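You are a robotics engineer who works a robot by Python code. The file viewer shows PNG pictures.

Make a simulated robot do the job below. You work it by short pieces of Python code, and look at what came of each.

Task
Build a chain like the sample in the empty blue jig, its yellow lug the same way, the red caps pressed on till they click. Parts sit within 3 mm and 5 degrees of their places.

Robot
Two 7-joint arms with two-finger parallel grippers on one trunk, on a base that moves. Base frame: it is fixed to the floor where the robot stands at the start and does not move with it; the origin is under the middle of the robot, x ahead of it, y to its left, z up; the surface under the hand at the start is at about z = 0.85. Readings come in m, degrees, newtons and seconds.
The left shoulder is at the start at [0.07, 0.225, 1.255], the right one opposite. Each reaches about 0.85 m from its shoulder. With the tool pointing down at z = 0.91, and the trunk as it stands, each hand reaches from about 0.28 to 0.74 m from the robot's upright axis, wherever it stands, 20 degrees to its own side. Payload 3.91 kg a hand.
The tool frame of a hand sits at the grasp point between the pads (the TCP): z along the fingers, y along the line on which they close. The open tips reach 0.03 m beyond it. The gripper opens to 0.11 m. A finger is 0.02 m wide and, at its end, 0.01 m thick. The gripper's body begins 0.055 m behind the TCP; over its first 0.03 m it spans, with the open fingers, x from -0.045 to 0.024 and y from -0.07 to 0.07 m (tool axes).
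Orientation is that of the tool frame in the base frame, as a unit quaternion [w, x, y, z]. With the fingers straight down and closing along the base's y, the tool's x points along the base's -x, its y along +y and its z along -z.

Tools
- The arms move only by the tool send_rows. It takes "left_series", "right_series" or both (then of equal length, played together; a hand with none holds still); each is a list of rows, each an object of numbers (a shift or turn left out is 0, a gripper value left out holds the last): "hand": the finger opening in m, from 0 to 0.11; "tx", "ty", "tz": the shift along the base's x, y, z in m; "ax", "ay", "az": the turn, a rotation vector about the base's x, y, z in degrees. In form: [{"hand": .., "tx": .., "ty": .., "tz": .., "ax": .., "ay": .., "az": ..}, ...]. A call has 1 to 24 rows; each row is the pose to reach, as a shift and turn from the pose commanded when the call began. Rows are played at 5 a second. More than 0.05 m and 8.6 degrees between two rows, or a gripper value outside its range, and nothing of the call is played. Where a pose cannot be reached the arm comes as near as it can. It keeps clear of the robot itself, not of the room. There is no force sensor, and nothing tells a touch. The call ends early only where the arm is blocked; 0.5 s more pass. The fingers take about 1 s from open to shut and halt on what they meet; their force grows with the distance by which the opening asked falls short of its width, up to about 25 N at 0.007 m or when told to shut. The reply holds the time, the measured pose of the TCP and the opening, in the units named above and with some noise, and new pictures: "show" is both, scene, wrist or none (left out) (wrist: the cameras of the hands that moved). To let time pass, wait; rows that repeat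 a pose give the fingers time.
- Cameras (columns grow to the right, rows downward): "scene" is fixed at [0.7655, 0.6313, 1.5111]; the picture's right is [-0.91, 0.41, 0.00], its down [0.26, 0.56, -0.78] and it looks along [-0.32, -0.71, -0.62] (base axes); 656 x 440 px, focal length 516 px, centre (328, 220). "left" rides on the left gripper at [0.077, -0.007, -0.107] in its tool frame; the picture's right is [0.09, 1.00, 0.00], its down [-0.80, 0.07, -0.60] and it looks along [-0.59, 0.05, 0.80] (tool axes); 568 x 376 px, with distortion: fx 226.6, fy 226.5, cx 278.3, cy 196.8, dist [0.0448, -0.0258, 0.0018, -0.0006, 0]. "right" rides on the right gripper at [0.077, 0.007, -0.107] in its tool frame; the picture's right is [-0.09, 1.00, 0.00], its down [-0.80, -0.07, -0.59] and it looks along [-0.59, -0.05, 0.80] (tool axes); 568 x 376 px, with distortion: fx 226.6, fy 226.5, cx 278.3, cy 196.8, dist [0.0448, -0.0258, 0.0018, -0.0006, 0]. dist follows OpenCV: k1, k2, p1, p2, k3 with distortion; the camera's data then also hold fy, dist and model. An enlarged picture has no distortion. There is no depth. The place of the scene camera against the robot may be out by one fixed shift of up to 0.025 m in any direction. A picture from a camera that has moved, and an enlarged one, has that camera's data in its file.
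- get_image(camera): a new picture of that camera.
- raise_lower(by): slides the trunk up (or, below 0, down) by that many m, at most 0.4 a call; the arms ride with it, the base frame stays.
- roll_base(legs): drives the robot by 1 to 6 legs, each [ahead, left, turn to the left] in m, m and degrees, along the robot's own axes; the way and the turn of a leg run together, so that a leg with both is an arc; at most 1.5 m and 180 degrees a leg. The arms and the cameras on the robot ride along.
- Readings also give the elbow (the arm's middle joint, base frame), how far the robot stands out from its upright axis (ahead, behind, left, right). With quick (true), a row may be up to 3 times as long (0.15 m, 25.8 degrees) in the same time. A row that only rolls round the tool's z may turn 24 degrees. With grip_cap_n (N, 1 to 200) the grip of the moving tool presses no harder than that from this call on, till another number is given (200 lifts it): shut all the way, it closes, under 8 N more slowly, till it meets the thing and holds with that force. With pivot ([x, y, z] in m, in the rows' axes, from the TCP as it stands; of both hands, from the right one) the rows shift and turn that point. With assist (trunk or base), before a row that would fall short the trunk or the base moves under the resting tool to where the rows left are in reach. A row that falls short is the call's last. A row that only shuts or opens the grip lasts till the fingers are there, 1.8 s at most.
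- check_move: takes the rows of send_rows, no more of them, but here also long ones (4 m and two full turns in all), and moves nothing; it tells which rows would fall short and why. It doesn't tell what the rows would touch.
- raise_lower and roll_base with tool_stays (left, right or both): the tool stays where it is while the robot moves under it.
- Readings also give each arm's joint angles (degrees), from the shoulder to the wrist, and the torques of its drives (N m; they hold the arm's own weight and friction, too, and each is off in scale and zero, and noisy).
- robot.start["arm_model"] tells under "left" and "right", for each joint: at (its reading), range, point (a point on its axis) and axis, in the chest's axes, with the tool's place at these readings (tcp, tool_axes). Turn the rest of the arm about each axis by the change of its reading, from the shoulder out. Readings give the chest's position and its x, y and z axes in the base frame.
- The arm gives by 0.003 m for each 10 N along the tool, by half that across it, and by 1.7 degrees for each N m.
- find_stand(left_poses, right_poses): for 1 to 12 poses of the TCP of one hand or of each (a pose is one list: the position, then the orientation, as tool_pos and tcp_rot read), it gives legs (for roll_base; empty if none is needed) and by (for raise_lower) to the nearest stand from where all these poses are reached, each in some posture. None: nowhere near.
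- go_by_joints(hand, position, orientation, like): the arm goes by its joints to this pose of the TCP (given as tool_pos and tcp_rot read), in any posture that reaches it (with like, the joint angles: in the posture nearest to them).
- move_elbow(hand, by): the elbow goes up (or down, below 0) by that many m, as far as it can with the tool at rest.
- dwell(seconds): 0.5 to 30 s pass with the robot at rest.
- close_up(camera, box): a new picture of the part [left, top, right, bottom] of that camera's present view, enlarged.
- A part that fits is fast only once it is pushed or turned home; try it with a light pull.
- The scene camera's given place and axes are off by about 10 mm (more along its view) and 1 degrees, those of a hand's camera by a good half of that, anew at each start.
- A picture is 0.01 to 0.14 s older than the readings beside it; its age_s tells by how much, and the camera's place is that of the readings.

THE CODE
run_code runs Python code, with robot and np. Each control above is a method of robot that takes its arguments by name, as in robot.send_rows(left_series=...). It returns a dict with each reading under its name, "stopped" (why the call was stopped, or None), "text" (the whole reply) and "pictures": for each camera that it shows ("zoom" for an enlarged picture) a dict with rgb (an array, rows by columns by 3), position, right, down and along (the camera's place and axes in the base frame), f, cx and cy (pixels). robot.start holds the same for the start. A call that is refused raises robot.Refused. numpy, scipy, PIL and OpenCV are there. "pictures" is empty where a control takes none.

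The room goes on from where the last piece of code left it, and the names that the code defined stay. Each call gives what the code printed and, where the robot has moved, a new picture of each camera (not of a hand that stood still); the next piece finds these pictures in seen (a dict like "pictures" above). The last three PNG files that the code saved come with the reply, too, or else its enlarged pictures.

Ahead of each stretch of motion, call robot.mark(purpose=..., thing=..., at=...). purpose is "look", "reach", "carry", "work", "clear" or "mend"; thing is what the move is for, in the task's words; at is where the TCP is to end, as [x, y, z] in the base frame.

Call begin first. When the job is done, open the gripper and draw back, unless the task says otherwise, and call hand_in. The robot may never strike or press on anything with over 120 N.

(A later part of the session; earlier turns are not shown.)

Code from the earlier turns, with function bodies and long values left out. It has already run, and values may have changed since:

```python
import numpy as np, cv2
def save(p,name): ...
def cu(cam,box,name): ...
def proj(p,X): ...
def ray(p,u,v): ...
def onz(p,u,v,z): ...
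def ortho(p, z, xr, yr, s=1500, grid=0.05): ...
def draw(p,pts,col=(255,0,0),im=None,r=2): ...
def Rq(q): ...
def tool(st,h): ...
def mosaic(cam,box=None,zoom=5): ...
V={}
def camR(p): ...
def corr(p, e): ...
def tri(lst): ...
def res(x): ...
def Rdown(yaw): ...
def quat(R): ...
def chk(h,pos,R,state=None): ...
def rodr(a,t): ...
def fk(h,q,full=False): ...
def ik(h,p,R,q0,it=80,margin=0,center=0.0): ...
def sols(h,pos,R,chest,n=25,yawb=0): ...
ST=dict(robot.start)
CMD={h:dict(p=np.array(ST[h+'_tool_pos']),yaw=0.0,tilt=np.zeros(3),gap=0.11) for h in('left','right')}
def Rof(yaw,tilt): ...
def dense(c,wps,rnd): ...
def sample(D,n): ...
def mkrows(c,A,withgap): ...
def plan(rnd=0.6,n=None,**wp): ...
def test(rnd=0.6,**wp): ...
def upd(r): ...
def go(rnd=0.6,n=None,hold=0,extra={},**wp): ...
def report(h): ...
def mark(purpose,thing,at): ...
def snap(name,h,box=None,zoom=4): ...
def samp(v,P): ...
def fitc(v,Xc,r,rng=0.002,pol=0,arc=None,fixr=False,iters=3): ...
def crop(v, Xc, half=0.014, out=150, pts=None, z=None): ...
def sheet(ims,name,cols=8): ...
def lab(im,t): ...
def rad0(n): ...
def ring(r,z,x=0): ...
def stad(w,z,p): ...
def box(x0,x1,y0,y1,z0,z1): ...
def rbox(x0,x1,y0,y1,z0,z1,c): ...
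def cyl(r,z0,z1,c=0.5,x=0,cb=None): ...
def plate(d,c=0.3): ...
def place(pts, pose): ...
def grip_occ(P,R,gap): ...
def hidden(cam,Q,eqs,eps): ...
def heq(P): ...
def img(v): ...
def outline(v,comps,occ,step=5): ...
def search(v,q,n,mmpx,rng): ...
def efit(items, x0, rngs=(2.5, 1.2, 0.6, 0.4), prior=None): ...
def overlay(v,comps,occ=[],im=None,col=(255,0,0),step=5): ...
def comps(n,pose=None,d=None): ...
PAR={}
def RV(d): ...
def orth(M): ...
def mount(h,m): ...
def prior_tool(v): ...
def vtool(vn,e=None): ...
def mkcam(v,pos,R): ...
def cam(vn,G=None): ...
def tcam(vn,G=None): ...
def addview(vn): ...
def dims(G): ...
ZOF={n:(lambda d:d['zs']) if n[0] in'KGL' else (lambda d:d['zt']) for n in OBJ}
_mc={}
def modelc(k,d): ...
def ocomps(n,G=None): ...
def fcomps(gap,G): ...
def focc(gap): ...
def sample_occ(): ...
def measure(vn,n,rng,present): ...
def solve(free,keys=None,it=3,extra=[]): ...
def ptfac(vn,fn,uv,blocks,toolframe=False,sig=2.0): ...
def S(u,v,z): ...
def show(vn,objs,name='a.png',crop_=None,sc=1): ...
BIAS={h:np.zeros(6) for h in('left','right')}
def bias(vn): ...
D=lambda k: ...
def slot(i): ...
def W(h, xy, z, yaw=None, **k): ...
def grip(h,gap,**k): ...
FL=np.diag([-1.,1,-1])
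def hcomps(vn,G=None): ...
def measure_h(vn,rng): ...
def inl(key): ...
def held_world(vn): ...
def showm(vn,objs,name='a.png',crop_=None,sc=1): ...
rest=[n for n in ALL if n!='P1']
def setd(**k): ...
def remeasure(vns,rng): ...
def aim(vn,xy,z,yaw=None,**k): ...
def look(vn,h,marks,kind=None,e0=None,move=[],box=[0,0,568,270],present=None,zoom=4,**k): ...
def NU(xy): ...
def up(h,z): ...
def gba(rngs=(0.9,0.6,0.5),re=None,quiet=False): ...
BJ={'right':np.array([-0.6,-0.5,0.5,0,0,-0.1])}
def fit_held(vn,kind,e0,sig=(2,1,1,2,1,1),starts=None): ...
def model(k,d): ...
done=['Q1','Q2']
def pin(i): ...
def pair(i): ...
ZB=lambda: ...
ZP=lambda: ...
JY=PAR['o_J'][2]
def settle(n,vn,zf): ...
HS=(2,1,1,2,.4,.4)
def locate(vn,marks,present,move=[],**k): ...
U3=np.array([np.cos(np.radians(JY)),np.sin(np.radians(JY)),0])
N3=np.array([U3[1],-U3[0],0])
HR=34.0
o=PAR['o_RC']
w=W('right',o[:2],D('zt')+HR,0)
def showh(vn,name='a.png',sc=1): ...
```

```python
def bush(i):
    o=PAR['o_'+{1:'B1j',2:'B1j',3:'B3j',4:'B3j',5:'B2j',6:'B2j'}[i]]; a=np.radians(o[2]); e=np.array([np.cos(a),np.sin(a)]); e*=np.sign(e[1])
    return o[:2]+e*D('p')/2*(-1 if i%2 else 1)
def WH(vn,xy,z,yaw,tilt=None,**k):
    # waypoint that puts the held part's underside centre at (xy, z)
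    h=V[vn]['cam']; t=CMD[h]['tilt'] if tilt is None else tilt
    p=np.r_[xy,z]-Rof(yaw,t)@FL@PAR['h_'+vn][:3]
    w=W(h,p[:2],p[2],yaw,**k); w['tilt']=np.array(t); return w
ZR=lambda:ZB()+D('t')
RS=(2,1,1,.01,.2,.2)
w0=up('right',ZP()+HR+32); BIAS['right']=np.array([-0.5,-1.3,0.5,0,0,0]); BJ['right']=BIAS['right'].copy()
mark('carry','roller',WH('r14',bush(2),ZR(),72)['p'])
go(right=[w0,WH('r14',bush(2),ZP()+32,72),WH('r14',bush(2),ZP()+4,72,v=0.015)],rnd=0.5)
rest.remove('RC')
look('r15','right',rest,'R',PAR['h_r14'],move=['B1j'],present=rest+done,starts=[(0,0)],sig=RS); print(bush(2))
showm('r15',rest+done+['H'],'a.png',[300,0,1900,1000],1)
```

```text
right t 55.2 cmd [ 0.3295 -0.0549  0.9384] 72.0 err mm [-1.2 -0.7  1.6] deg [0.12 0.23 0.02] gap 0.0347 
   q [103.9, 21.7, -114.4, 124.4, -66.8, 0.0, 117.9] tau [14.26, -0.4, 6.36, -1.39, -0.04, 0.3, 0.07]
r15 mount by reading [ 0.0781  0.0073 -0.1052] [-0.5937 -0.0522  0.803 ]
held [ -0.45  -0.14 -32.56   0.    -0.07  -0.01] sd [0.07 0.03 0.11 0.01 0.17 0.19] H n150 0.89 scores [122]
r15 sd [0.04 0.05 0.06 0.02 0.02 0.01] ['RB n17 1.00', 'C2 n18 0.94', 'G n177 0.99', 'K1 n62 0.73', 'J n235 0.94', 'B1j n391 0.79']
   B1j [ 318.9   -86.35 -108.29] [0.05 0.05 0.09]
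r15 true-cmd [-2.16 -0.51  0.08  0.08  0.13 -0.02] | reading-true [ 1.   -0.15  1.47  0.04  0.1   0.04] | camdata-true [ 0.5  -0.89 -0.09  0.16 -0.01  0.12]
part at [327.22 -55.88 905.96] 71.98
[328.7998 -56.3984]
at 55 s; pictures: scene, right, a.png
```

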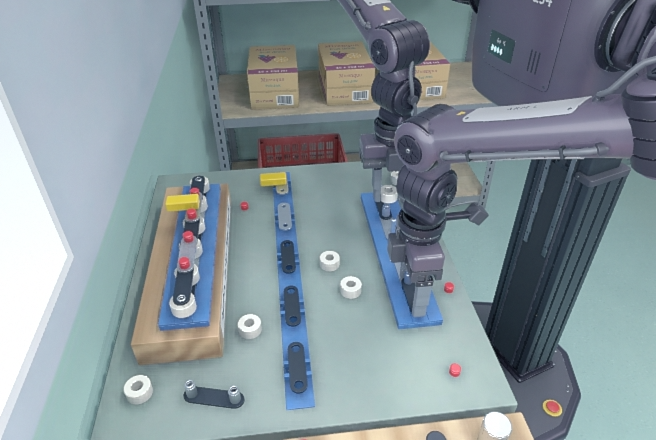

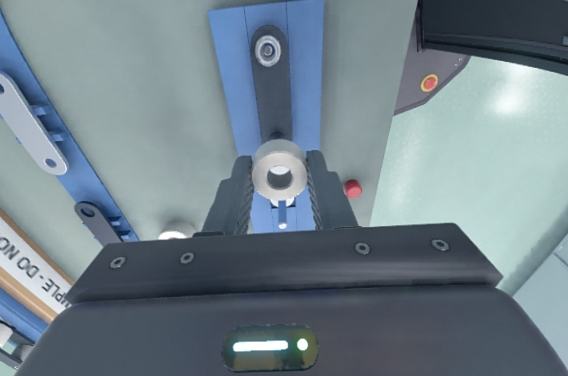

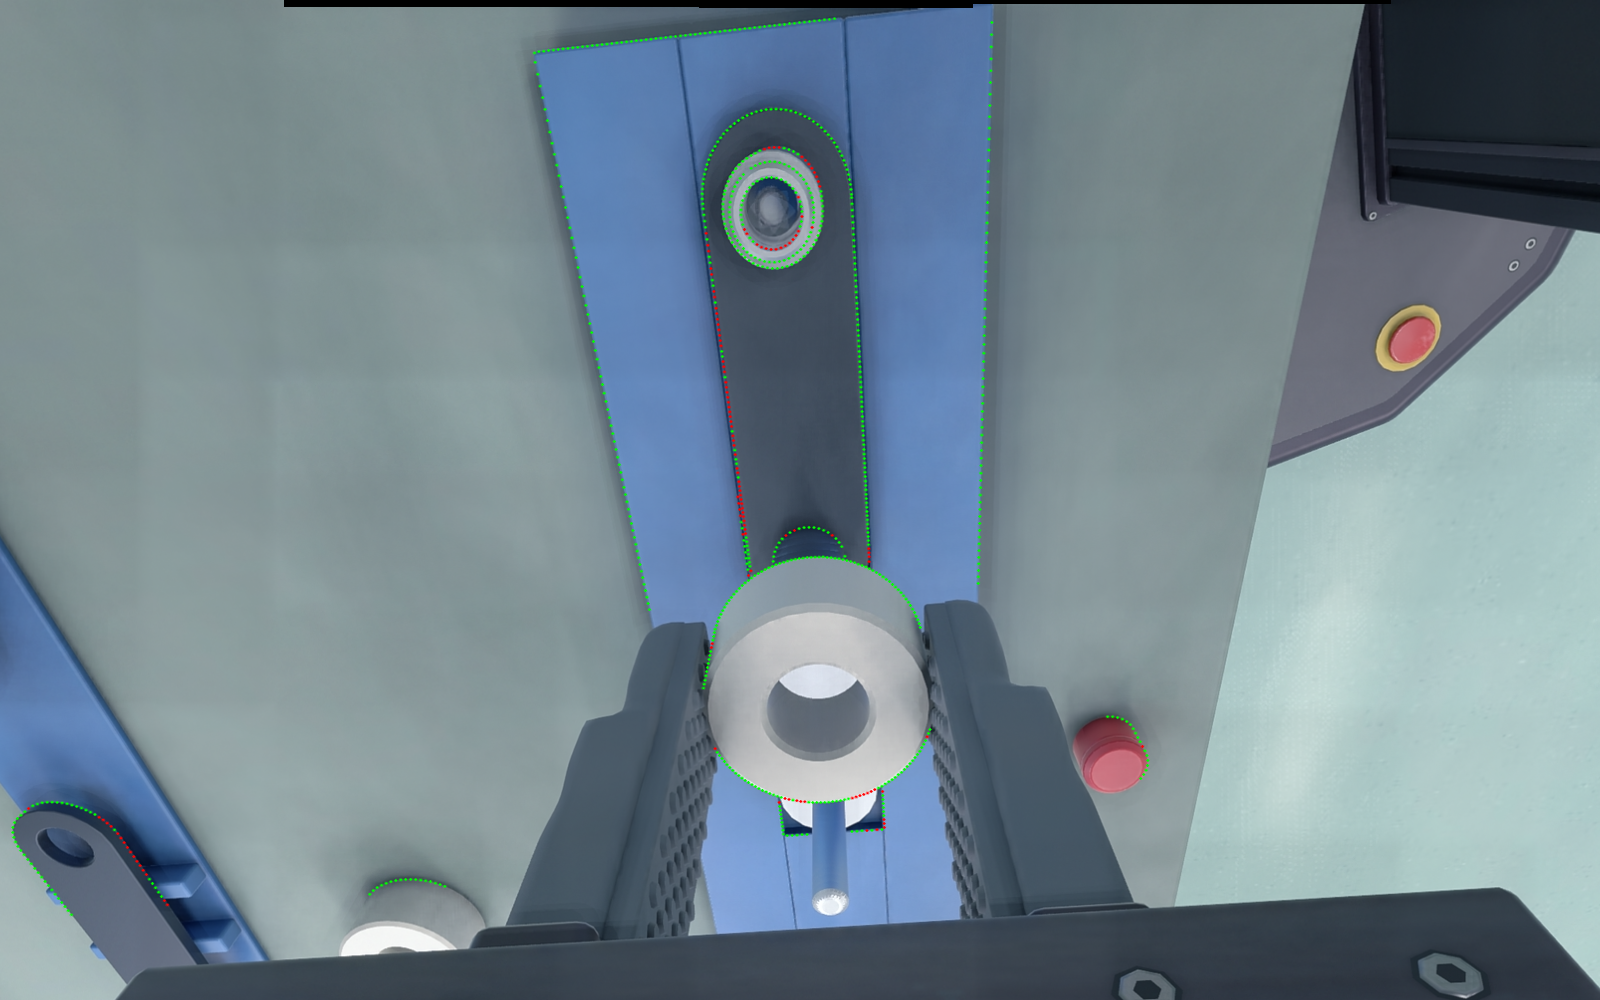

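```python
go(right=[aim('r15',bush(2),895,v=0.008),aim('r15',bush(2),887,v=0.008)],rnd=0.3)
look('r16','right',rest,'R',PAR['h_r14'],move=['B1j'],present=rest+done,starts=[(0,0)],sig=RS); print(bush(2))
```

```text
aim: shift [  1.58  -0.52 -10.96] turn 0 part tilt [ 0.06 -0.06]
aim: shift [  1.58  -0.52 -18.96] turn 0 part tilt [ 0.06 -0.06]
right t 56.3 cmd [ 0.331  -0.0555  0.9195] 72.0 err mm [-0.7 -0.  -0.5] deg [0.12 0.23 0.02] gap 0.0347 
   q [102.2, 20.6, -117.2, 122.6, -64.5, -2.3, 116.6] tau [14.21, -0.13, 6.06, -0.85, 0.07, 0.18, 0.16]
r16 mount by reading [ 0.0772  0.0062 -0.107 ] [-0.5936 -0.0528  0.803 ]
held [ -0.46  -0.13 -32.52   0.    -0.05  -0.04] sd [0.07 0.04 0.11 0.01 0.18 0.19] H n150 0.91 scores [121]
r16 sd [0.03 0.05 0.05 0.03 0.02 0.01] ['C2 n23 1.00', 'G n138 0.99', 'K1 n44 0.86', 'J n195 0.95', 'B1j n397 0.77']
   B1j [ 318.9   -86.4  -108.27] [0.05 0.05 0.1 ]
r16 true-cmd [-1.67 -0.47 -0.77  0.16  0.08  0.05] | reading-true [ 0.93  0.43  0.28 -0.04  0.15 -0.03] | camdata-true [1.82 0.25 0.51 0.06 0.   0.04]
part at [329.31 -56.32 886.2 ] 72.05
[328.7934 -56.4461]
at 56 s; pictures: scene, right, 558_zoom.png, 559_zoom.png, 560_zoom.png
```

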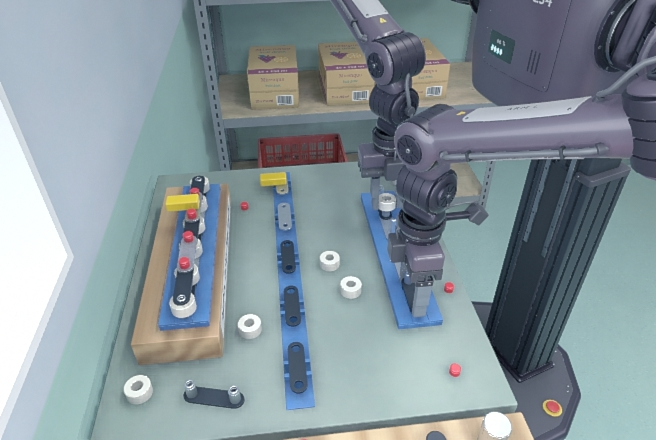

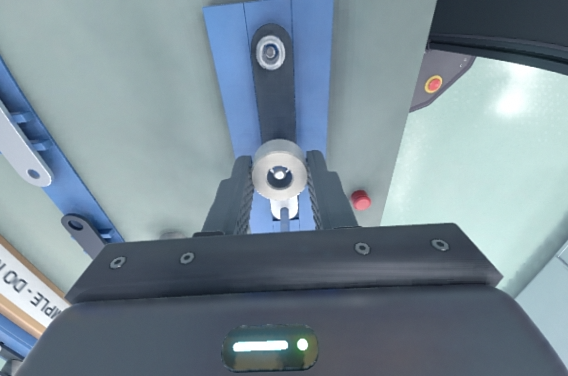

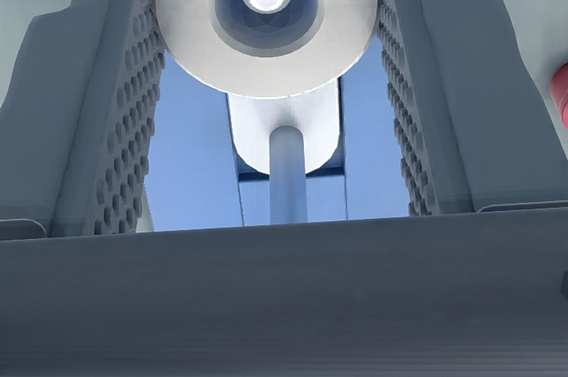

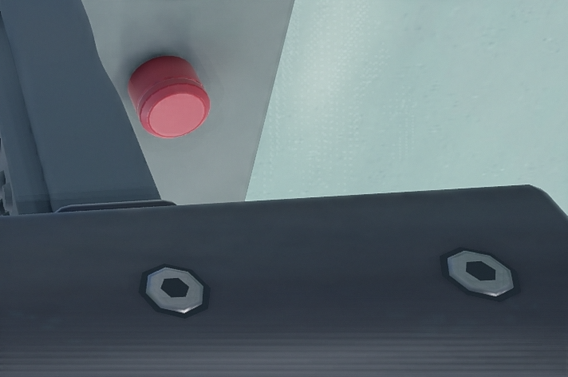

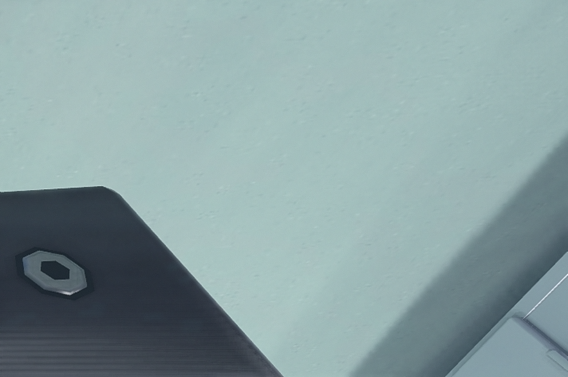

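```python
def mini(vn,name='a.png',half=(110,70),sc=0.7,objs=[]):
    v=V[vn]; c=(np.array([283,172])-[v.get('b0',[0,0])[0],v.get('b0',[0,0])[1]])*v['f']/226.6; k=v['f']/226.6
    showm(vn,objs,name,[int(max(0,c[0]-half[0]*k)),int(max(0,c[1]-half[1]*k)),int(c[0]+half[0]*k),int(c[1]+half[1]*k)],sc)
go(right=[aim('r16',bush(2),ZR()+0.2,v=0.01)])
look('r17','right',rest,'R',PAR['h_r14'],move=['B1j'],present=rest+done,starts=[(0,0)],sig=RS); print(bush(2),ZR())
mini('r17')
```

```text
aim: shift [ -0.52  -0.13 -20.77] turn 0 part tilt [ 0.03 -0.18]
right t 57.4 cmd [ 0.3305 -0.0556  0.8987] 72.0 err mm [-0.7  0.4  0.1] deg [0.12 0.23 0.02] gap 0.0347 
   q [99.6, 19.8, -118.9, 120.9, -63.1, -5.0, 115.5] tau [14.16, -0.25, 6.07, -0.5, 0.14, 0.15, 0.08]
r17 mount by reading [ 0.078   0.0067 -0.1059] [-0.5937 -0.0524  0.8031]
held [ -0.38  -0.15 -32.79   0.    -0.07   0.09] sd [0.07 0.03 0.12 0.01 0.19 0.19] H n137 0.91 scores [103]
r17 sd [0.04 0.05 0.09 0.04 0.02 0.01] ['G n81 0.96', 'K1 n23 1.00', 'J n174 0.90', 'B1j n449 0.79']
   B1j [ 318.95  -86.3  -108.29] [0.05 0.05 0.08]
r17 true-cmd [-2.04 -0.4  -0.29  0.08  0.07 -0.06] | reading-true [1.32 0.78 0.38 0.04 0.16 0.08] | camdata-true [ 1.45 -0.08 -0.5   0.14  0.03  0.17]
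part at [328.47 -56.34 865.63] 71.94
[328.8451 -56.3442] 865.2271521709605
at 57 s; pictures: scene, right, a.png
```

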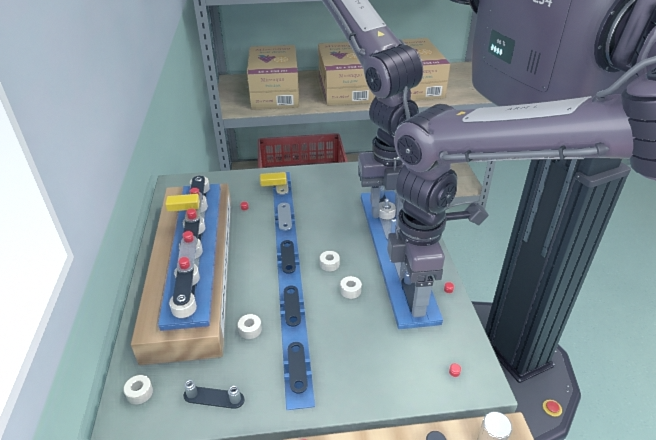

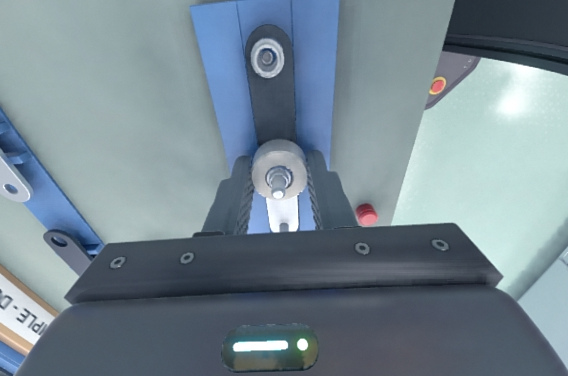

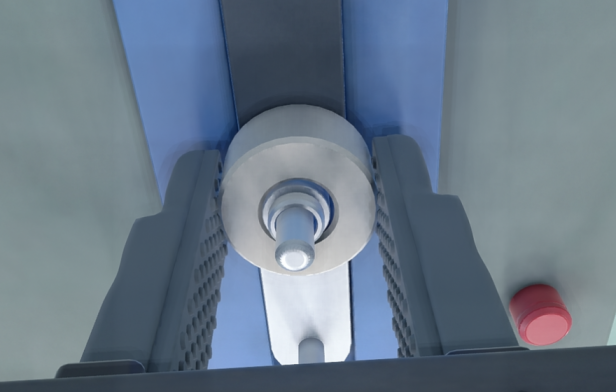

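```python
done.append(settle('RC','r17',lambda d:d['zj']+d['tw']+d['t']))
ob=PAR['o_RB']; od=PAR['o_RD']; TL=-4*U3
def grip2(**g):
    r=robot.send_rows(**{h+'_series':[dict(hand=x)] for h,x in g.items()}); upd(r)
    for h,x in g.items(): CMD[h]['gap']=x; print(h,'grip ->',ST[h+'_finger_gap'],r['stopped'])
wl=[up('left',965),W('left',od[:2],945,JY-90,tilt=TL,gap=0.054)]
wr=[up('right',962),W('right',ob[:2],935,72,gap=0.054)]
r=test(left=wl+[W('left',od[:2],881)],right=wr+[W('right',ob[:2],881)])
if 'every row' in r['text']:
    mark('clear','roller and bush plate',up('right',950)['p']); grip2(left=0.090,right=0.050)
    mark('reach','rollers',W('right',ob[:2],881)['p'])
    go(left=wl,right=wr)
    def other(h): 
        o='left' if h=='right' else 'right'; P,R=tool(ST,o); return [heq(x) for x in grip_occ(P,R,ST[o+'_finger_gap'])]
    _snap=snap
    def snap(name,h,box=None,zoom=4):
        v=_snap(name,h,box,zoom); v['b0']=(box or [0,0])[:2]
        if h!='scene': v['occ']=other(h)
        return v
    look('r18','right',[n for n in rest if n!='RB'],move=['RB'],present=rest+done)
    look('l5','left',[n for n in rest if n!='RD'],move=['RD'],present=rest+done)
    mini('l5',objs=['RD'],sc=0.4)
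```

```text
12 rows: every row is in reach
left grip -> 0.0905 None
right grip -> 0.0497 None
left t 62.0 cmd [0.6648 0.0939 0.9456] -18.0 err mm [-0.8  1.   1.6] deg [ 0.08  0.04 -0.11] gap 0.0536 
   q [94.9, -1.2, -124.6, 35.9, -67.6, 28.8, 114.6] tau [22.78, -0.75, 2.57, -4.49, 0.0, 0.12, 0.22]
right t 62.0 cmd [0.4859 0.0105 0.9353] 72.1 err mm [-1.6 -1.1 -0.6] deg [0.19 0.13 0.13] gap 0.0536 
   q [102.0, 5.2, -116.4, 84.5, -65.8, 14.1, 97.4] tau [17.74, 0.74, 6.59, -3.03, 0.01, 0.24, 0.11]
r18 mount by reading [ 0.0767  0.008  -0.1065] [-0.59   -0.0506  0.8058]
r18 sd [0.06 0.05 0.04 0.02 0.02 0.01] ['RA n41 0.93', 'C2 n53 0.98', 'C3 n26 1.00', 'K1 n201 0.95', 'J n699 0.91', 'RB n117 0.94']
   RB [483.86  10.18 -10.25] [0.04 0.05 0.48]
r18 true-cmd [-2.78 -0.95 -0.91  0.02  0.15  0.1 ] | reading-true [ 1.2  -0.17  0.32  0.17 -0.01  0.03] | camdata-true [ 0.13  0.3  -0.39  0.06  0.05  0.14]
l5 mount by reading [ 0.0779 -0.0069 -0.1063] [-0.5945  0.0495  0.8026]
l5 sd [0.05 0.08 0.05 0.04 0.03 0.01] ['B3 n210 0.81', 'K1 n120 0.97', 'K2 n245 0.96', 'K3 n264 0.95', 'RD n118 0.96']
   RD [662.45  94.09  -0.47] [0.05 0.04 0.49]
l5 true-cmd [-1.23  0.99  0.26 -0.05 -0.11 -0.15] | reading-true [0.44 0.03 1.38 0.13 0.15 0.05] | camdata-true [-0.11 -0.09  0.91 -0.09  0.   -0.  ]
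at 62 s; pictures: scene, right, left, a.png
```

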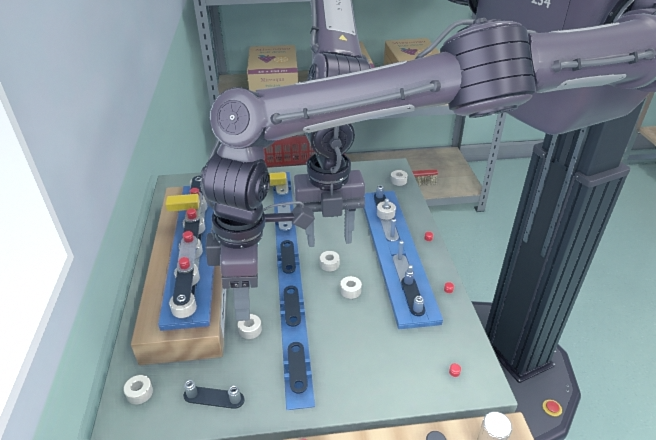

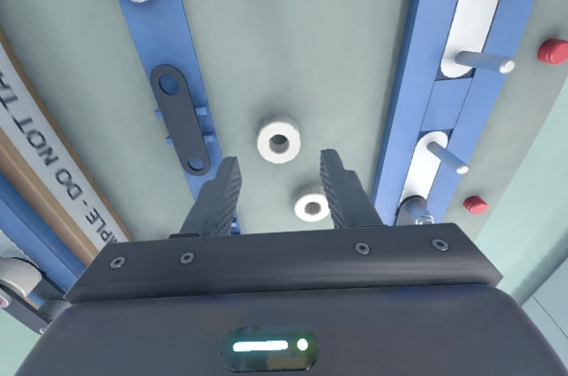

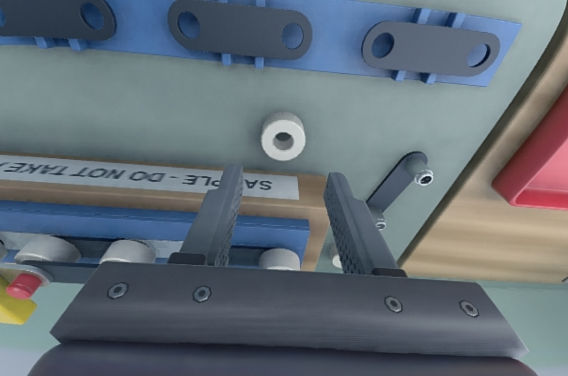

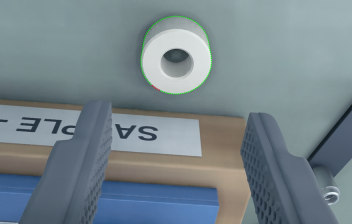

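```python
def guess(h,n):
    c=CMD[h]; P=c['p']*1000+BIAS[h][:3]; R=RV(BIAS[h][3:])@Rof(c['yaw'],c['tilt']); o=PAR['o_'+n]
    e=FL@R.T@(np.r_[o[:2],ZOF[n](dims(PAR))]-P); e[1]=0
    M=FL@R.T@RV([0,0,o[2]]); z=M[:,2]; t=np.degrees([-z[1],z[0]]); M=RV([t[0],t[1],0]).T@M
    return np.r_[e,0 if n[0] in'RC' else np.degrees(np.arctan2(M[1,0],M[0,0])),t]
def inhand(vn,h,n,sig,**k):
    snap(vn,h,[190,105,380,235] if n[0] in'RC' else [180,105,390,235],6 if n[0] in'RC' else 5); addview(vn); e0=guess(h,n); print('guess',e0.round(2)); fit_held(vn,n[0],e0,sig,**k)
ob=PAR['o_RB']; od=PAR['o_RD']
BIAS['right'][:3]=[-2.3,-0.8,-0.8]; BIAS['left'][:3]=[-1.5,0.8,-0.6]
wr=W('right',ob[:2],D('zt')+HR,72); wl=W('left',od[:2]-1.3*N3[:2],D('zt')+HR+1,JY-90)
mark('reach','rollers',wr['p'])
go(left=[wl],right=[wr]); grip2(left=0.030,right=0.030)
inhand('r19','right','RB',RS); inhand('l6','left','RD',RS); showm('l6',['H'],'a.png',None,0.4)
```

```text
left t 63.0 cmd [0.6627 0.0937 0.8827] -18.0 err mm [-1.3  0.5 -0.3] deg [ 0.07  0.04 -0.04] gap 0.0536 
   q [87.2, -4.4, -129.3, 29.3, -61.1, 29.8, 115.9] tau [21.92, -1.24, 1.82, -4.5, 0.13, 0.12, 0.19]
right t 63.0 cmd [0.4862 0.011  0.8819] 71.9 err mm [-2.6  0.5  0.1] deg [0.12 0.23 0.28] gap 0.0536 
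   q [96.3, 2.9, -120.3, 80.3, -61.3, 11.0, 96.3] tau [18.15, 0.68, 6.34, -2.44, 0.12, 0.14, 0.12]
left grip -> 0.0354 None
right grip -> 0.034 None
r19 mount by reading [ 0.0802  0.0082 -0.1078] [-0.5936 -0.0526  0.8031]
guess [  0.02   0.   -34.     0.    -0.15  -0.03]
held [  0.81  -0.15 -32.71  -0.    -0.11  -0.05] sd [0.06 0.03 0.09 0.01 0.18 0.19] H n195 1.00 scores [188, 188, 188, 188, 188, 188, 186, 125]
l6 mount by reading [ 0.0762 -0.0061 -0.1052] [-0.5954  0.0532  0.8017]
guess [ -1.22   0.   -35.     0.     0.02   4.12]
held [ -2.24   0.12 -33.5    0.     0.03   4.09] sd [0.07 0.03 0.09 0.01 0.17 0.18] H n243 1.00 scores [230, 230, 230, 230, 229, 229, 229, 228]
at 64 s; pictures: scene, right, left, a.png
```

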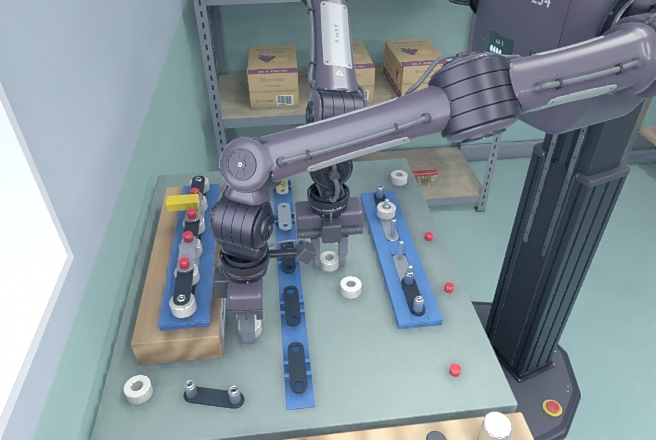

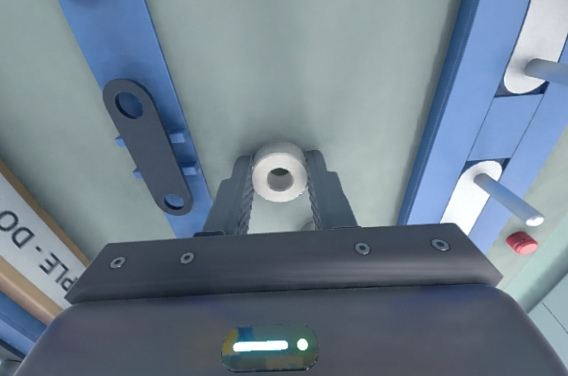

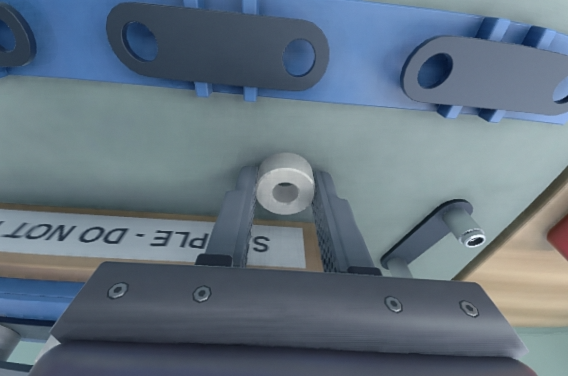

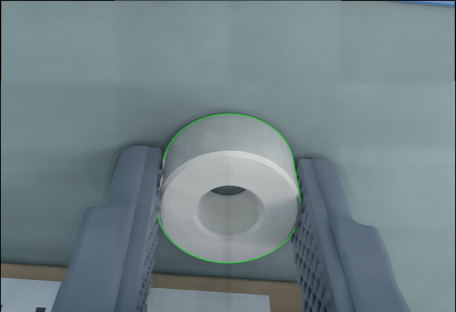

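```python
rest.remove('RB'); rest.remove('RD')
look('r20','right',rest,'R',PAR['h_r19'],present=rest+done,starts=[(0,0)],sig=RS); print(PAR['o_RB'],D('zt'))
look('l7','left',rest,'R',PAR['h_l6'],present=rest+done,starts=[(0,0)],sig=RS); print(PAR['o_RD'])
mini('r20',objs=['H'],half=(50,45),sc=1.2)
```

```text
r20 mount by reading [ 0.0802  0.0082 -0.1078] [-0.5936 -0.0526  0.8031]
held [  0.9   -0.13 -32.77  -0.    -0.1   -0.05] sd [0.07 0.04 0.1  0.01 0.19 0.19] H n128 0.98 scores [121]
r20 sd [0.05 0.04 0.04 0.04 0.03 0.02] ['K1 n277 0.97', 'J n829 0.91']
r20 true-cmd [-1.74 -1.44 -1.4   0.03  0.32 -0.23] | reading-true [ 1.78  2.06 -0.41 -0.14  0.03  0.09] | camdata-true [-0.18 -0.37  0.57  0.   -0.01  0.04]
part at [484.65  10.37 847.74] 71.68
[483.8603  10.1825 -10.2525] 847.1062071762054
l7 mount by reading [ 0.0762 -0.0061 -0.1052] [-0.5954  0.0532  0.8017]
held [ -2.2    0.14 -33.58   0.     0.02   4.15] sd [0.07 0.03 0.1  0.01 0.17 0.18] H n162 0.98 scores [150]
l7 sd [0.02 0.04 0.03 0.04 0.03 0.01] ['B3 n285 0.86', 'K1 n79 0.96', 'K2 n418 1.00', 'K3 n295 0.99']
l7 true-cmd [-0.67  1.03 -1.65 -0.09 -0.01 -0.11] | reading-true [-0.34 -0.92  1.15  0.07  0.18 -0.05] | camdata-true [ 1.3  -0.34 -0.15 -0.01 -0.09  0.04]
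part at [662.24  94.75 847.4 ] -18.14
[662.4485  94.0857  -0.4722]
at 64 s; pictures: a.png
```

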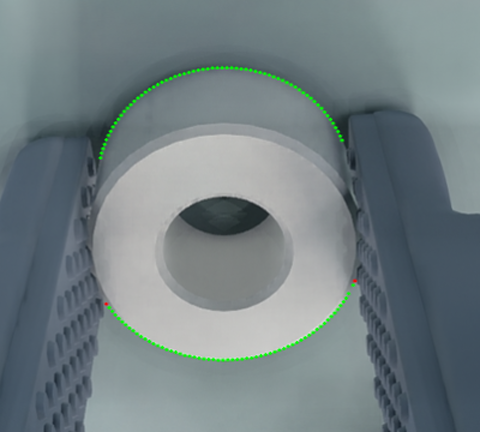

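```python
PAR['d_rR']=np.array([18.02]); _mc.clear()
r0=up('right',ZP()+HR+25); l0=up('left',ZP()+HR+32)
BIAS['right']=np.array([-1.6,-0.8,0,0,0,0]); BIAS['left']=np.array([-2.2,0.2,-0.8,0,0,0]); BJ={h:BIAS[h].copy() for h in BIAS}
ZN=lambda:ZB()+D('hn')
wr=[r0,WH('r19',bush(1),ZP()+25,72),WH('r19',bush(1),ZN()+3.5,72,v=0.015)]
wl=[l0,WH('l6',bush(5),ZP()+32,JY-90),WH('l6',bush(5),ZP()+4,JY-90,v=0.015)]
r=test(left=wl,right=wr)
if 'every row' in r['text']:
    mark('carry','rollers',WH('r19',bush(1),ZR(),72)['p'])
    go(left=wl,right=wr,rnd=0.5)
    look('r21','right',rest,'R',PAR['h_r19'],move=['B1j'],present=rest+done,starts=[(0,0)],sig=RS); print(bush(1))
    look('l8','left',rest,'R',PAR['h_l6'],move=['B2j','Q2'],present=rest+done,starts=[(0,0)],sig=RS); print(bush(5))
    mini('r21','a.png',half=(130,130),sc=0.5,objs=rest+done+['H']); mini('l8','b.png',half=(160,100),sc=0.6,objs=rest+done+['H'])
```

```text
12 rows: every row is in reach
left t 68.0 cmd [0.3898 0.1226 0.9406] -18.2 err mm [ 1.  -1.6 -0.3] deg [-0.03  0.18  0.11] gap 0.0354 
   q [102.1, 37.3, -113.7, 121.5, -69.3, -4.0, 154.0] tau [14.83, -0.26, 5.99, -0.24, -0.04, -0.01, 0.19]
right t 68.0 cmd [ 0.3103 -0.1162  0.9251] 72.0 err mm [-0.6 -0.4 -1.1] deg [0.09 0.07 0.18] gap 0.034 
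   q [104.6, 33.6, -120.2, 132.3, -65.4, -5.4, 112.1] tau [12.82, -0.24, 5.5, -0.48, 0.07, 0.25, 0.1]
r21 mount by reading [ 0.0775  0.0051 -0.106 ] [-0.5919 -0.0502  0.8045]
held [  0.92  -0.14 -32.87  -0.    -0.1   -0.1 ] sd [0.07 0.03 0.1  0.01 0.19 0.19] H n129 1.00 scores [123]
r21 sd [0.05 0.05 0.09 0.03 0.03 0.01] ['RF n114 1.00', 'G n157 0.99', 'L n31 1.00', 'J n111 0.91', 'B1j n38 0.87']
   B1j [ 318.98  -87.12 -108.6 ] [0.07 0.04 0.12]
r21 true-cmd [-0.96 -1.78 -1.89  0.    0.06  0.2 ] | reading-true [ 0.41  1.36  0.83  0.09  0.01 -0.02] | camdata-true [ 1.89  0.41 -0.18  0.11  0.04  0.12]
part at [ 309.67 -117.12  890.3 ] 72.2
[ 308.919  -117.0199]
l8 mount by reading [ 0.0797 -0.0079 -0.1067] [-0.5936  0.0515  0.8031]
held [ -2.15   0.16 -33.79   0.     0.05   4.1 ] sd [0.08 0.03 0.11 0.01 0.17 0.18] H n158 0.95 scores [138]
l8 sd [0.04 0.03 0.03 0.01 0.02 0.01] ['RA n50 0.96', 'C2 n65 0.98', 'C3 n73 1.00', 'C4 n73 1.00', 'J n881 0.95', 'B2j n290 0.89', 'Q2 n214 0.97']
   B2j [397.67 152.7   71.47] [0.04 0.05 0.09]
   Q2 [ 378.01   92.92 -107.57] [0.04 0.05 0.09]
l8 true-cmd [-2.02 -0.95 -1.91 -0.01  0.09  0.06] | reading-true [ 3.03 -0.67  1.57 -0.02  0.08  0.04] | camdata-true [ 0.43 -0.88  1.27 -0.06 -0.06 -0.02]
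part at [387.96 121.76 904.87] -18.12
[387.6393 122.7883]
at 68 s; pictures: scene, right, left, a.png, b.png
```

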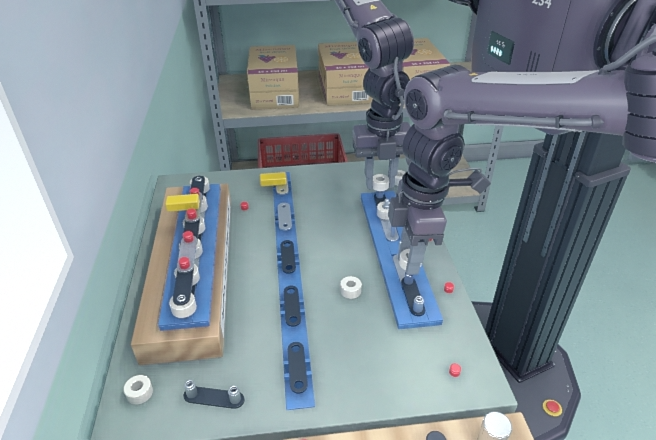

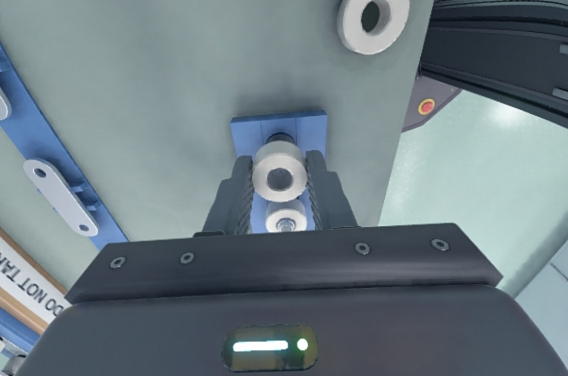

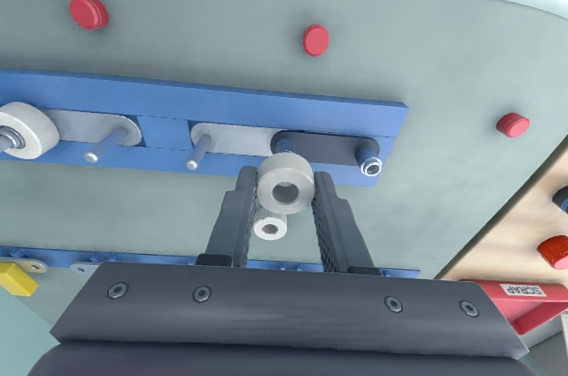

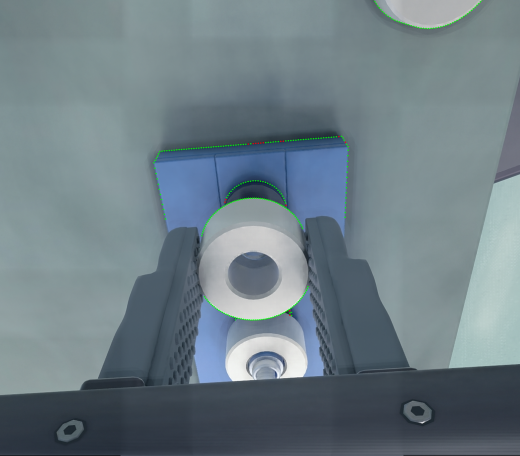

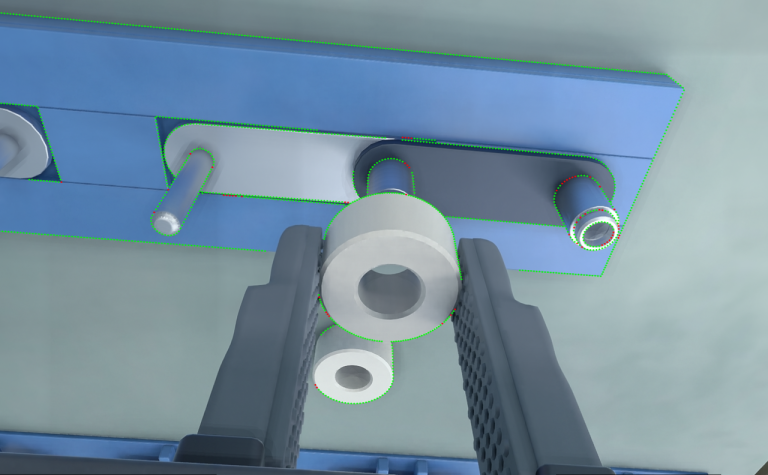

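```python
t1=(bush(1)+slot(1))/2
go(right=[aim('r21',t1,886.5,v=0.006),aim('r21',t1,ZR()-0.3,v=0.01)],left=[aim('l8',bush(5)-[0,0.4],886.5,v=0.008)],rnd=0.3)
look('r22','right',rest,'R',PAR['h_r19'],present=rest+done,starts=[(0,0)],sig=RS); print(bush(1),ZR())
look('l9','left',rest,'R',PAR['h_l6'],move=['B2j','Q2'],present=rest+done,starts=[(0,0)],sig=RS); print(bush(5))
mini('r22','a.png',half=(60,50),sc=0.9)
```

```text
aim: shift [-0.59  0.26 -3.8 ] turn 0 part tilt [-0.06 -0.07]
aim: shift [ -0.59   0.26 -25.38] turn 0 part tilt [-0.06 -0.07]
aim: shift [ -0.32   0.63 -18.37] turn 0 part tilt [ 0.17 -0.07]
right t 69.3 cmd [ 0.3097 -0.1159  0.8997] 72.0 err mm [ 0.5 -0.6 -0.7] deg [0.   0.   0.18] gap 0.034 
   q [100.8, 31.6, -123.1, 129.5, -62.8, -9.8, 110.6] tau [11.95, -1.18, 5.22, 0.58, 0.73, 0.78, 0.09]
left t 69.3 cmd [0.3895 0.1233 0.9223] -18.2 err mm [-1.2 -1.3 -0.8] deg [0.06 0.04 0.11] gap 0.0354 
   q [99.2, 37.0, -115.3, 120.1, -67.3, -7.1, 152.6] tau [13.97, -1.07, 6.12, -0.22, 0.03, 0.09, 0.19]
r22 mount by reading [ 0.0771  0.0077 -0.1063] [-0.5914 -0.0518  0.8048]
held [  0.86  -0.15 -32.71  -0.    -0.09  -0.07] sd [0.06 0.03 0.1  0.01 0.19 0.19] H n131 1.00 scores [125]
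r22 sd [0.04 0.05 0.07 0.05 0.02 0.02] ['RF n126 1.00', 'G n123 1.00', 'J n121 0.97']
r22 true-cmd [-1.21 -0.88 -1.44 -0.06 -0.07  0.19] | reading-true [ 1.75  0.31  0.76  0.06  0.07 -0.01] | camdata-true [1.03 0.36 0.04 0.03 0.04 0.06]
part at [ 308.9  -116.07  865.53] 72.19
[ 308.919  -117.0199] 865.2271521709605
l9 mount by reading [ 0.0786 -0.0051 -0.1062] [-0.5927  0.05    0.8039]
held [ -2.15   0.18 -33.82   0.     0.08   4.09] sd [0.08 0.04 0.11 0.01 0.17 0.18] H n161 0.97 scores [143]
l9 sd [0.03 0.03 0.02 0.01 0.02 0.01] ['RA n55 0.98', 'C2 n79 0.95', 'C3 n81 1.00', 'C4 n81 1.00', 'J n827 0.94', 'B2j n255 0.89', 'Q2 n215 0.97']
   B2j [397.68 152.76  71.41] [0.04 0.05 0.09]
   Q2 [ 377.99   92.97 -107.56] [0.04 0.05 0.09]
l9 true-cmd [-2.54  0.15 -2.25 -0.02  0.03  0.06] | reading-true [ 1.38 -1.41  1.48  0.08  0.01  0.05] | camdata-true [ 0.54  0.61  0.62 -0.03 -0.03 -0.02]
part at [387.16 123.5  886.13] -18.12
[387.6233 122.8539]
at 69 s; pictures: scene, right, left, a.png
```

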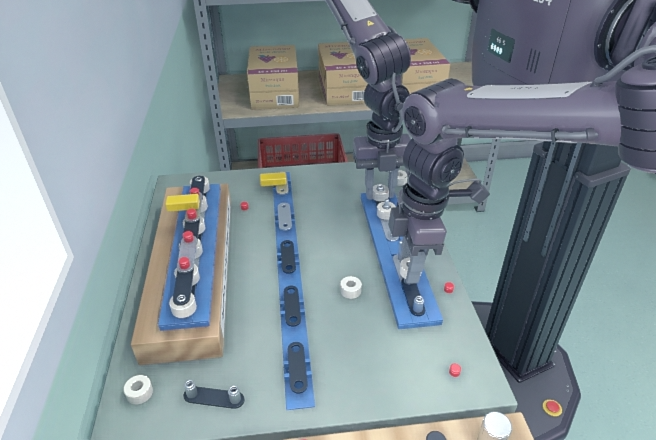

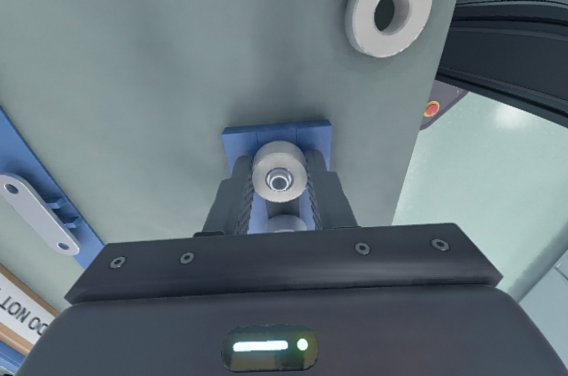

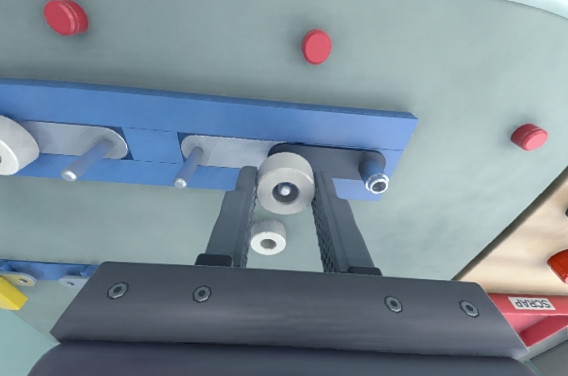

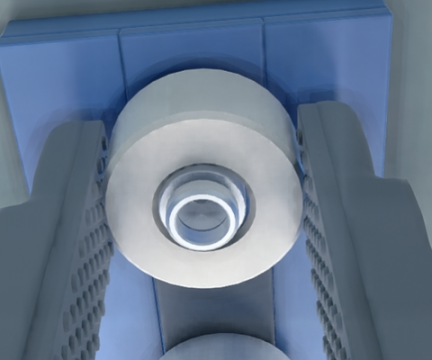

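```python
done.append(settle('RB','r22',lambda d:d['zj']+d['tw']+d['t']))
go(left=[aim('l9',bush(5)+[0,0.15],ZR()-0.1,v=0.01)])
look('l10','left',rest,'R',PAR['h_l6'],move=['B2j','Q2'],present=rest+done,starts=[(0,0)],sig=RS); print(bush(5),ZR())
mini('l10','a.png',half=(60,50),sc=0.9)
```

```text
aim: shift [  0.46  -0.49 -21.  ] turn 0 part tilt [ 0.09 -0.08]
left t 70.4 cmd [0.3899 0.1228 0.9013] -18.2 err mm [-1.1  0.5 -1. ] deg [0.06 0.04 0.11] gap 0.0354 
   q [96.5, 36.3, -116.5, 118.2, -65.4, -9.4, 151.1] tau [14.84, -0.63, 5.94, 0.37, 0.04, -0.09, 0.24]
l10 mount by reading [ 0.078  -0.0069 -0.1066] [-0.5926  0.0522  0.8038]
held [ -2.17   0.16 -33.79   0.     0.03   4.1 ] sd [0.08 0.03 0.11 0.01 0.18 0.19] H n159 0.91 scores [133]
l10 sd [0.02 0.02 0.02 0.01 0.02 0.01] ['RA n37 1.00', 'C2 n93 0.99', 'C3 n92 1.00', 'C4 n66 1.00', 'J n817 0.95', 'B2j n283 0.82', 'Q2 n255 0.93']
   B2j [397.52 152.98  71.13] [0.05 0.05 0.1 ]
   Q2 [ 377.88   93.03 -107.42] [0.04 0.04 0.1 ]
l10 true-cmd [-3.03  0.64 -1.6  -0.02  0.13  0.05] | reading-true [ 1.91 -0.11  0.64  0.08 -0.09  0.06] | camdata-true [ 1.14  0.27  0.29 -0.04 -0.14  0.18]
part at [387.05 123.49 865.81] -18.13
[387.319 123.131] 865.2271521709605
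at 70 s; pictures: scene, left, a.png
```

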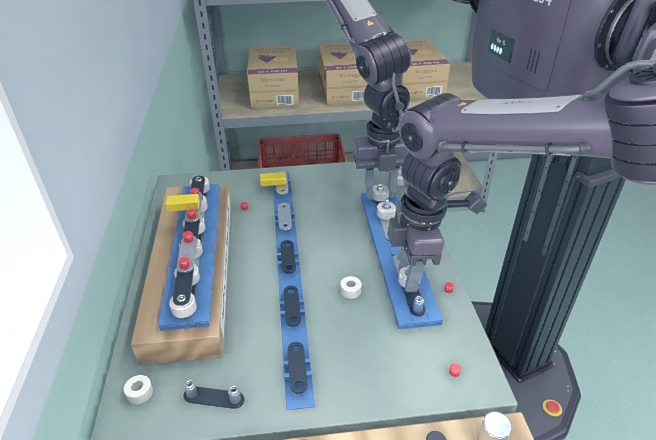

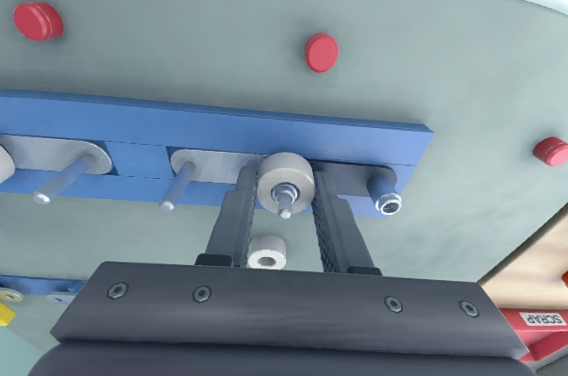

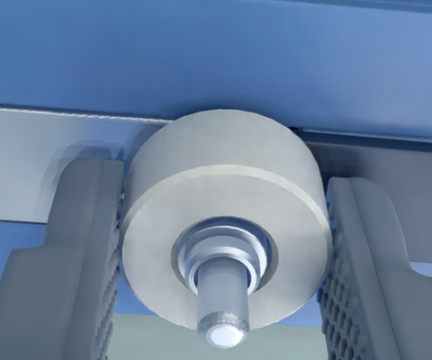

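```python
done.append(settle('RD','l10',lambda d:d['zj']+d['tw']+d['t']))
o=PAR['o_RA']; Z3=np.zeros(3)
mark('clear','roller',up('left',950)['p']); grip('left',0.050)
l0=up('left',962); BIAS['left']=np.array([-2.0,0.3,-1.3,0,0,0])
w=W('left',o[:2],D('zt')+HR,v=0.02); mark('reach','roller',w['p'])
go(left=[l0,W('left',o[:2],945,JY-90,tilt=Z3,gap=0.054),w],rnd=0.5); grip('left',0.030)
inhand('l11','left','RA',RS); showm('l11',['H'],'a.png',None,0.3)
o=PAR['o_K1']
test(right=[up('right',962),W('right',o[:2],945,162),W('right',o[:2],886),W('right',o[:2],960),W('right',slot(1.5),960),W('right',slot(1.5),915)],left=[up('left',960),W('left',slot(6),960),W('left',slot(6),925)])
```

```text
left grip -> 0.0502 t 71.2 None
left t 73.8 cmd [0.4811 0.0855 0.8824] -18.2 err mm [-1.1 -1.9  0.5] deg [ 0.24  0.08 -0.  ] gap 0.0542 
   q [93.7, 21.0, -116.0, 90.7, -65.4, 2.9, 141.4] tau [18.56, 0.2, 6.28, -0.81, -0.14, 0.07, 0.23]
left grip -> 0.0349 t 75.3 None
l11 mount by reading [ 0.0773 -0.0048 -0.1067] [-0.5934  0.052   0.8032]
guess [  0.   0. -34.   0.  -0.   0.]
held [  0.31   0.11 -34.36   0.    -0.04  -0.06] sd [0.06 0.03 0.09 0.01 0.17 0.18] H n230 1.00 scores [217, 217, 217, 217, 217, 217, 217, 216]
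25 rows: every row is in reach
at 75 s; pictures: scene, left, a.png
```

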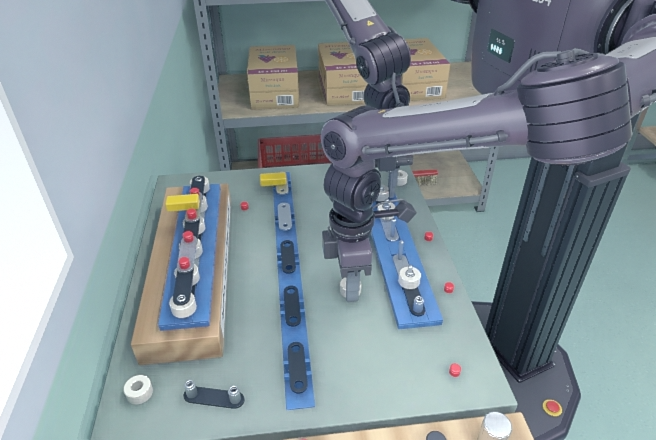

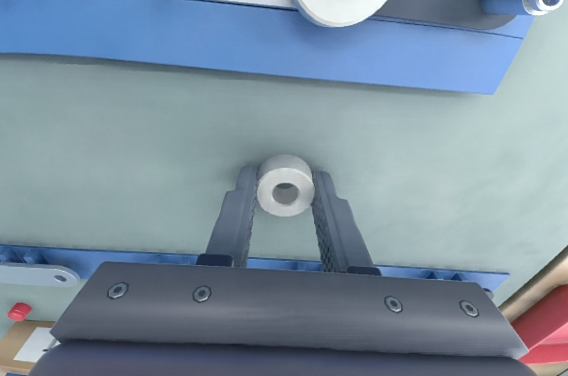

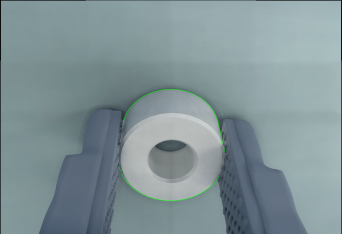

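```python
rest.remove('RA'); o=PAR['o_K1']
mark('clear','roller',up('right',950)['p']); grip('right',0.050)
r0=up('right',958); l0=up('left',ZP()+HR+25)
BIAS['right']=np.array([-2.0,-0.9,-0.8,0,0,0]); BIAS['left']=np.array([-2.5,0.0,-1.2,0,0,0])
wl=[l0,WH('l11',bush(6),ZP()+25,JY-90),WH('l11',bush(6),ZN()+4,JY-90,v=0.015)]
wr=[r0,W('right',o[:2],948,o[2]+90,gap=0.102),W('right',o[:2],920,v=0.02)]
mark('carry','roller',WH('l11',bush(6),ZR(),JY-90)['p'])
go(left=wl,right=wr,rnd=0.5)
look('l12','left',rest,'R',PAR['h_l11'],move=['B2j','RDj'],present=rest+done,starts=[(0,0)],sig=RS); print(bush(6),slot(6))
mini('l12','b.png',half=(160,100),sc=0.5,objs=rest+done+['H'])
```

```text
right grip -> 0.0503 t 76.5 None
left t 80.8 cmd [0.4099 0.1828 0.9284] -18.2 err mm [-1.5 -0.4 -1.6] deg [ 0.15  0.21 -0.  ] gap 0.0349 
   q [102.5, 44.7, -117.8, 116.4, -69.3, -0.4, 141.3] tau [15.15, -0.67, 6.33, -0.35, -0.22, -0.05, 0.27]
right t 80.8 cmd [ 0.5509 -0.0286  0.9208] 161.7 err mm [-2.8 -0.8  0.2] deg [-0.08  0.24 -0.26] gap 0.1012 
   q [102.9, 3.2, -126.9, 72.0, -58.8, 22.8, -0.6] tau [19.37, 0.32, 5.48, -4.06, 0.04, 0.21, 0.13]
l12 mount by reading [ 0.0783 -0.0066 -0.1071] [-0.5929  0.0525  0.8035]
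held [  0.33   0.13 -34.43   0.    -0.06  -0.09] sd [0.07 0.04 0.1  0.01 0.17 0.19] H n154 0.94 scores [133]
l12 sd [0.1  0.04 0.04 0.02 0.07 0.01] ['C3 n78 1.00', 'C4 n69 1.00', 'J n661 0.97', 'B2j n150 0.73', 'RDj n134 0.99']
   B2j [397.8  153.69  71.01] [0.04 0.07 0.09]
   RDj [387.3  123.59 -18.14] [0.04 0.04 0.48]
l12 true-cmd [-2.37  0.36 -2.07  0.16  0.18  0.  ] | reading-true [ 0.88 -0.79  0.45 -0.01  0.03 -0.  ] | camdata-true [-0.09  0.01  0.66 -0.06 -0.06  0.07]
part at [407.77 183.31 891.92] -18.18
[408.0677 183.522 ] [407.713  182.9978]
at 81 s; pictures: scene, right, left, b.png
```

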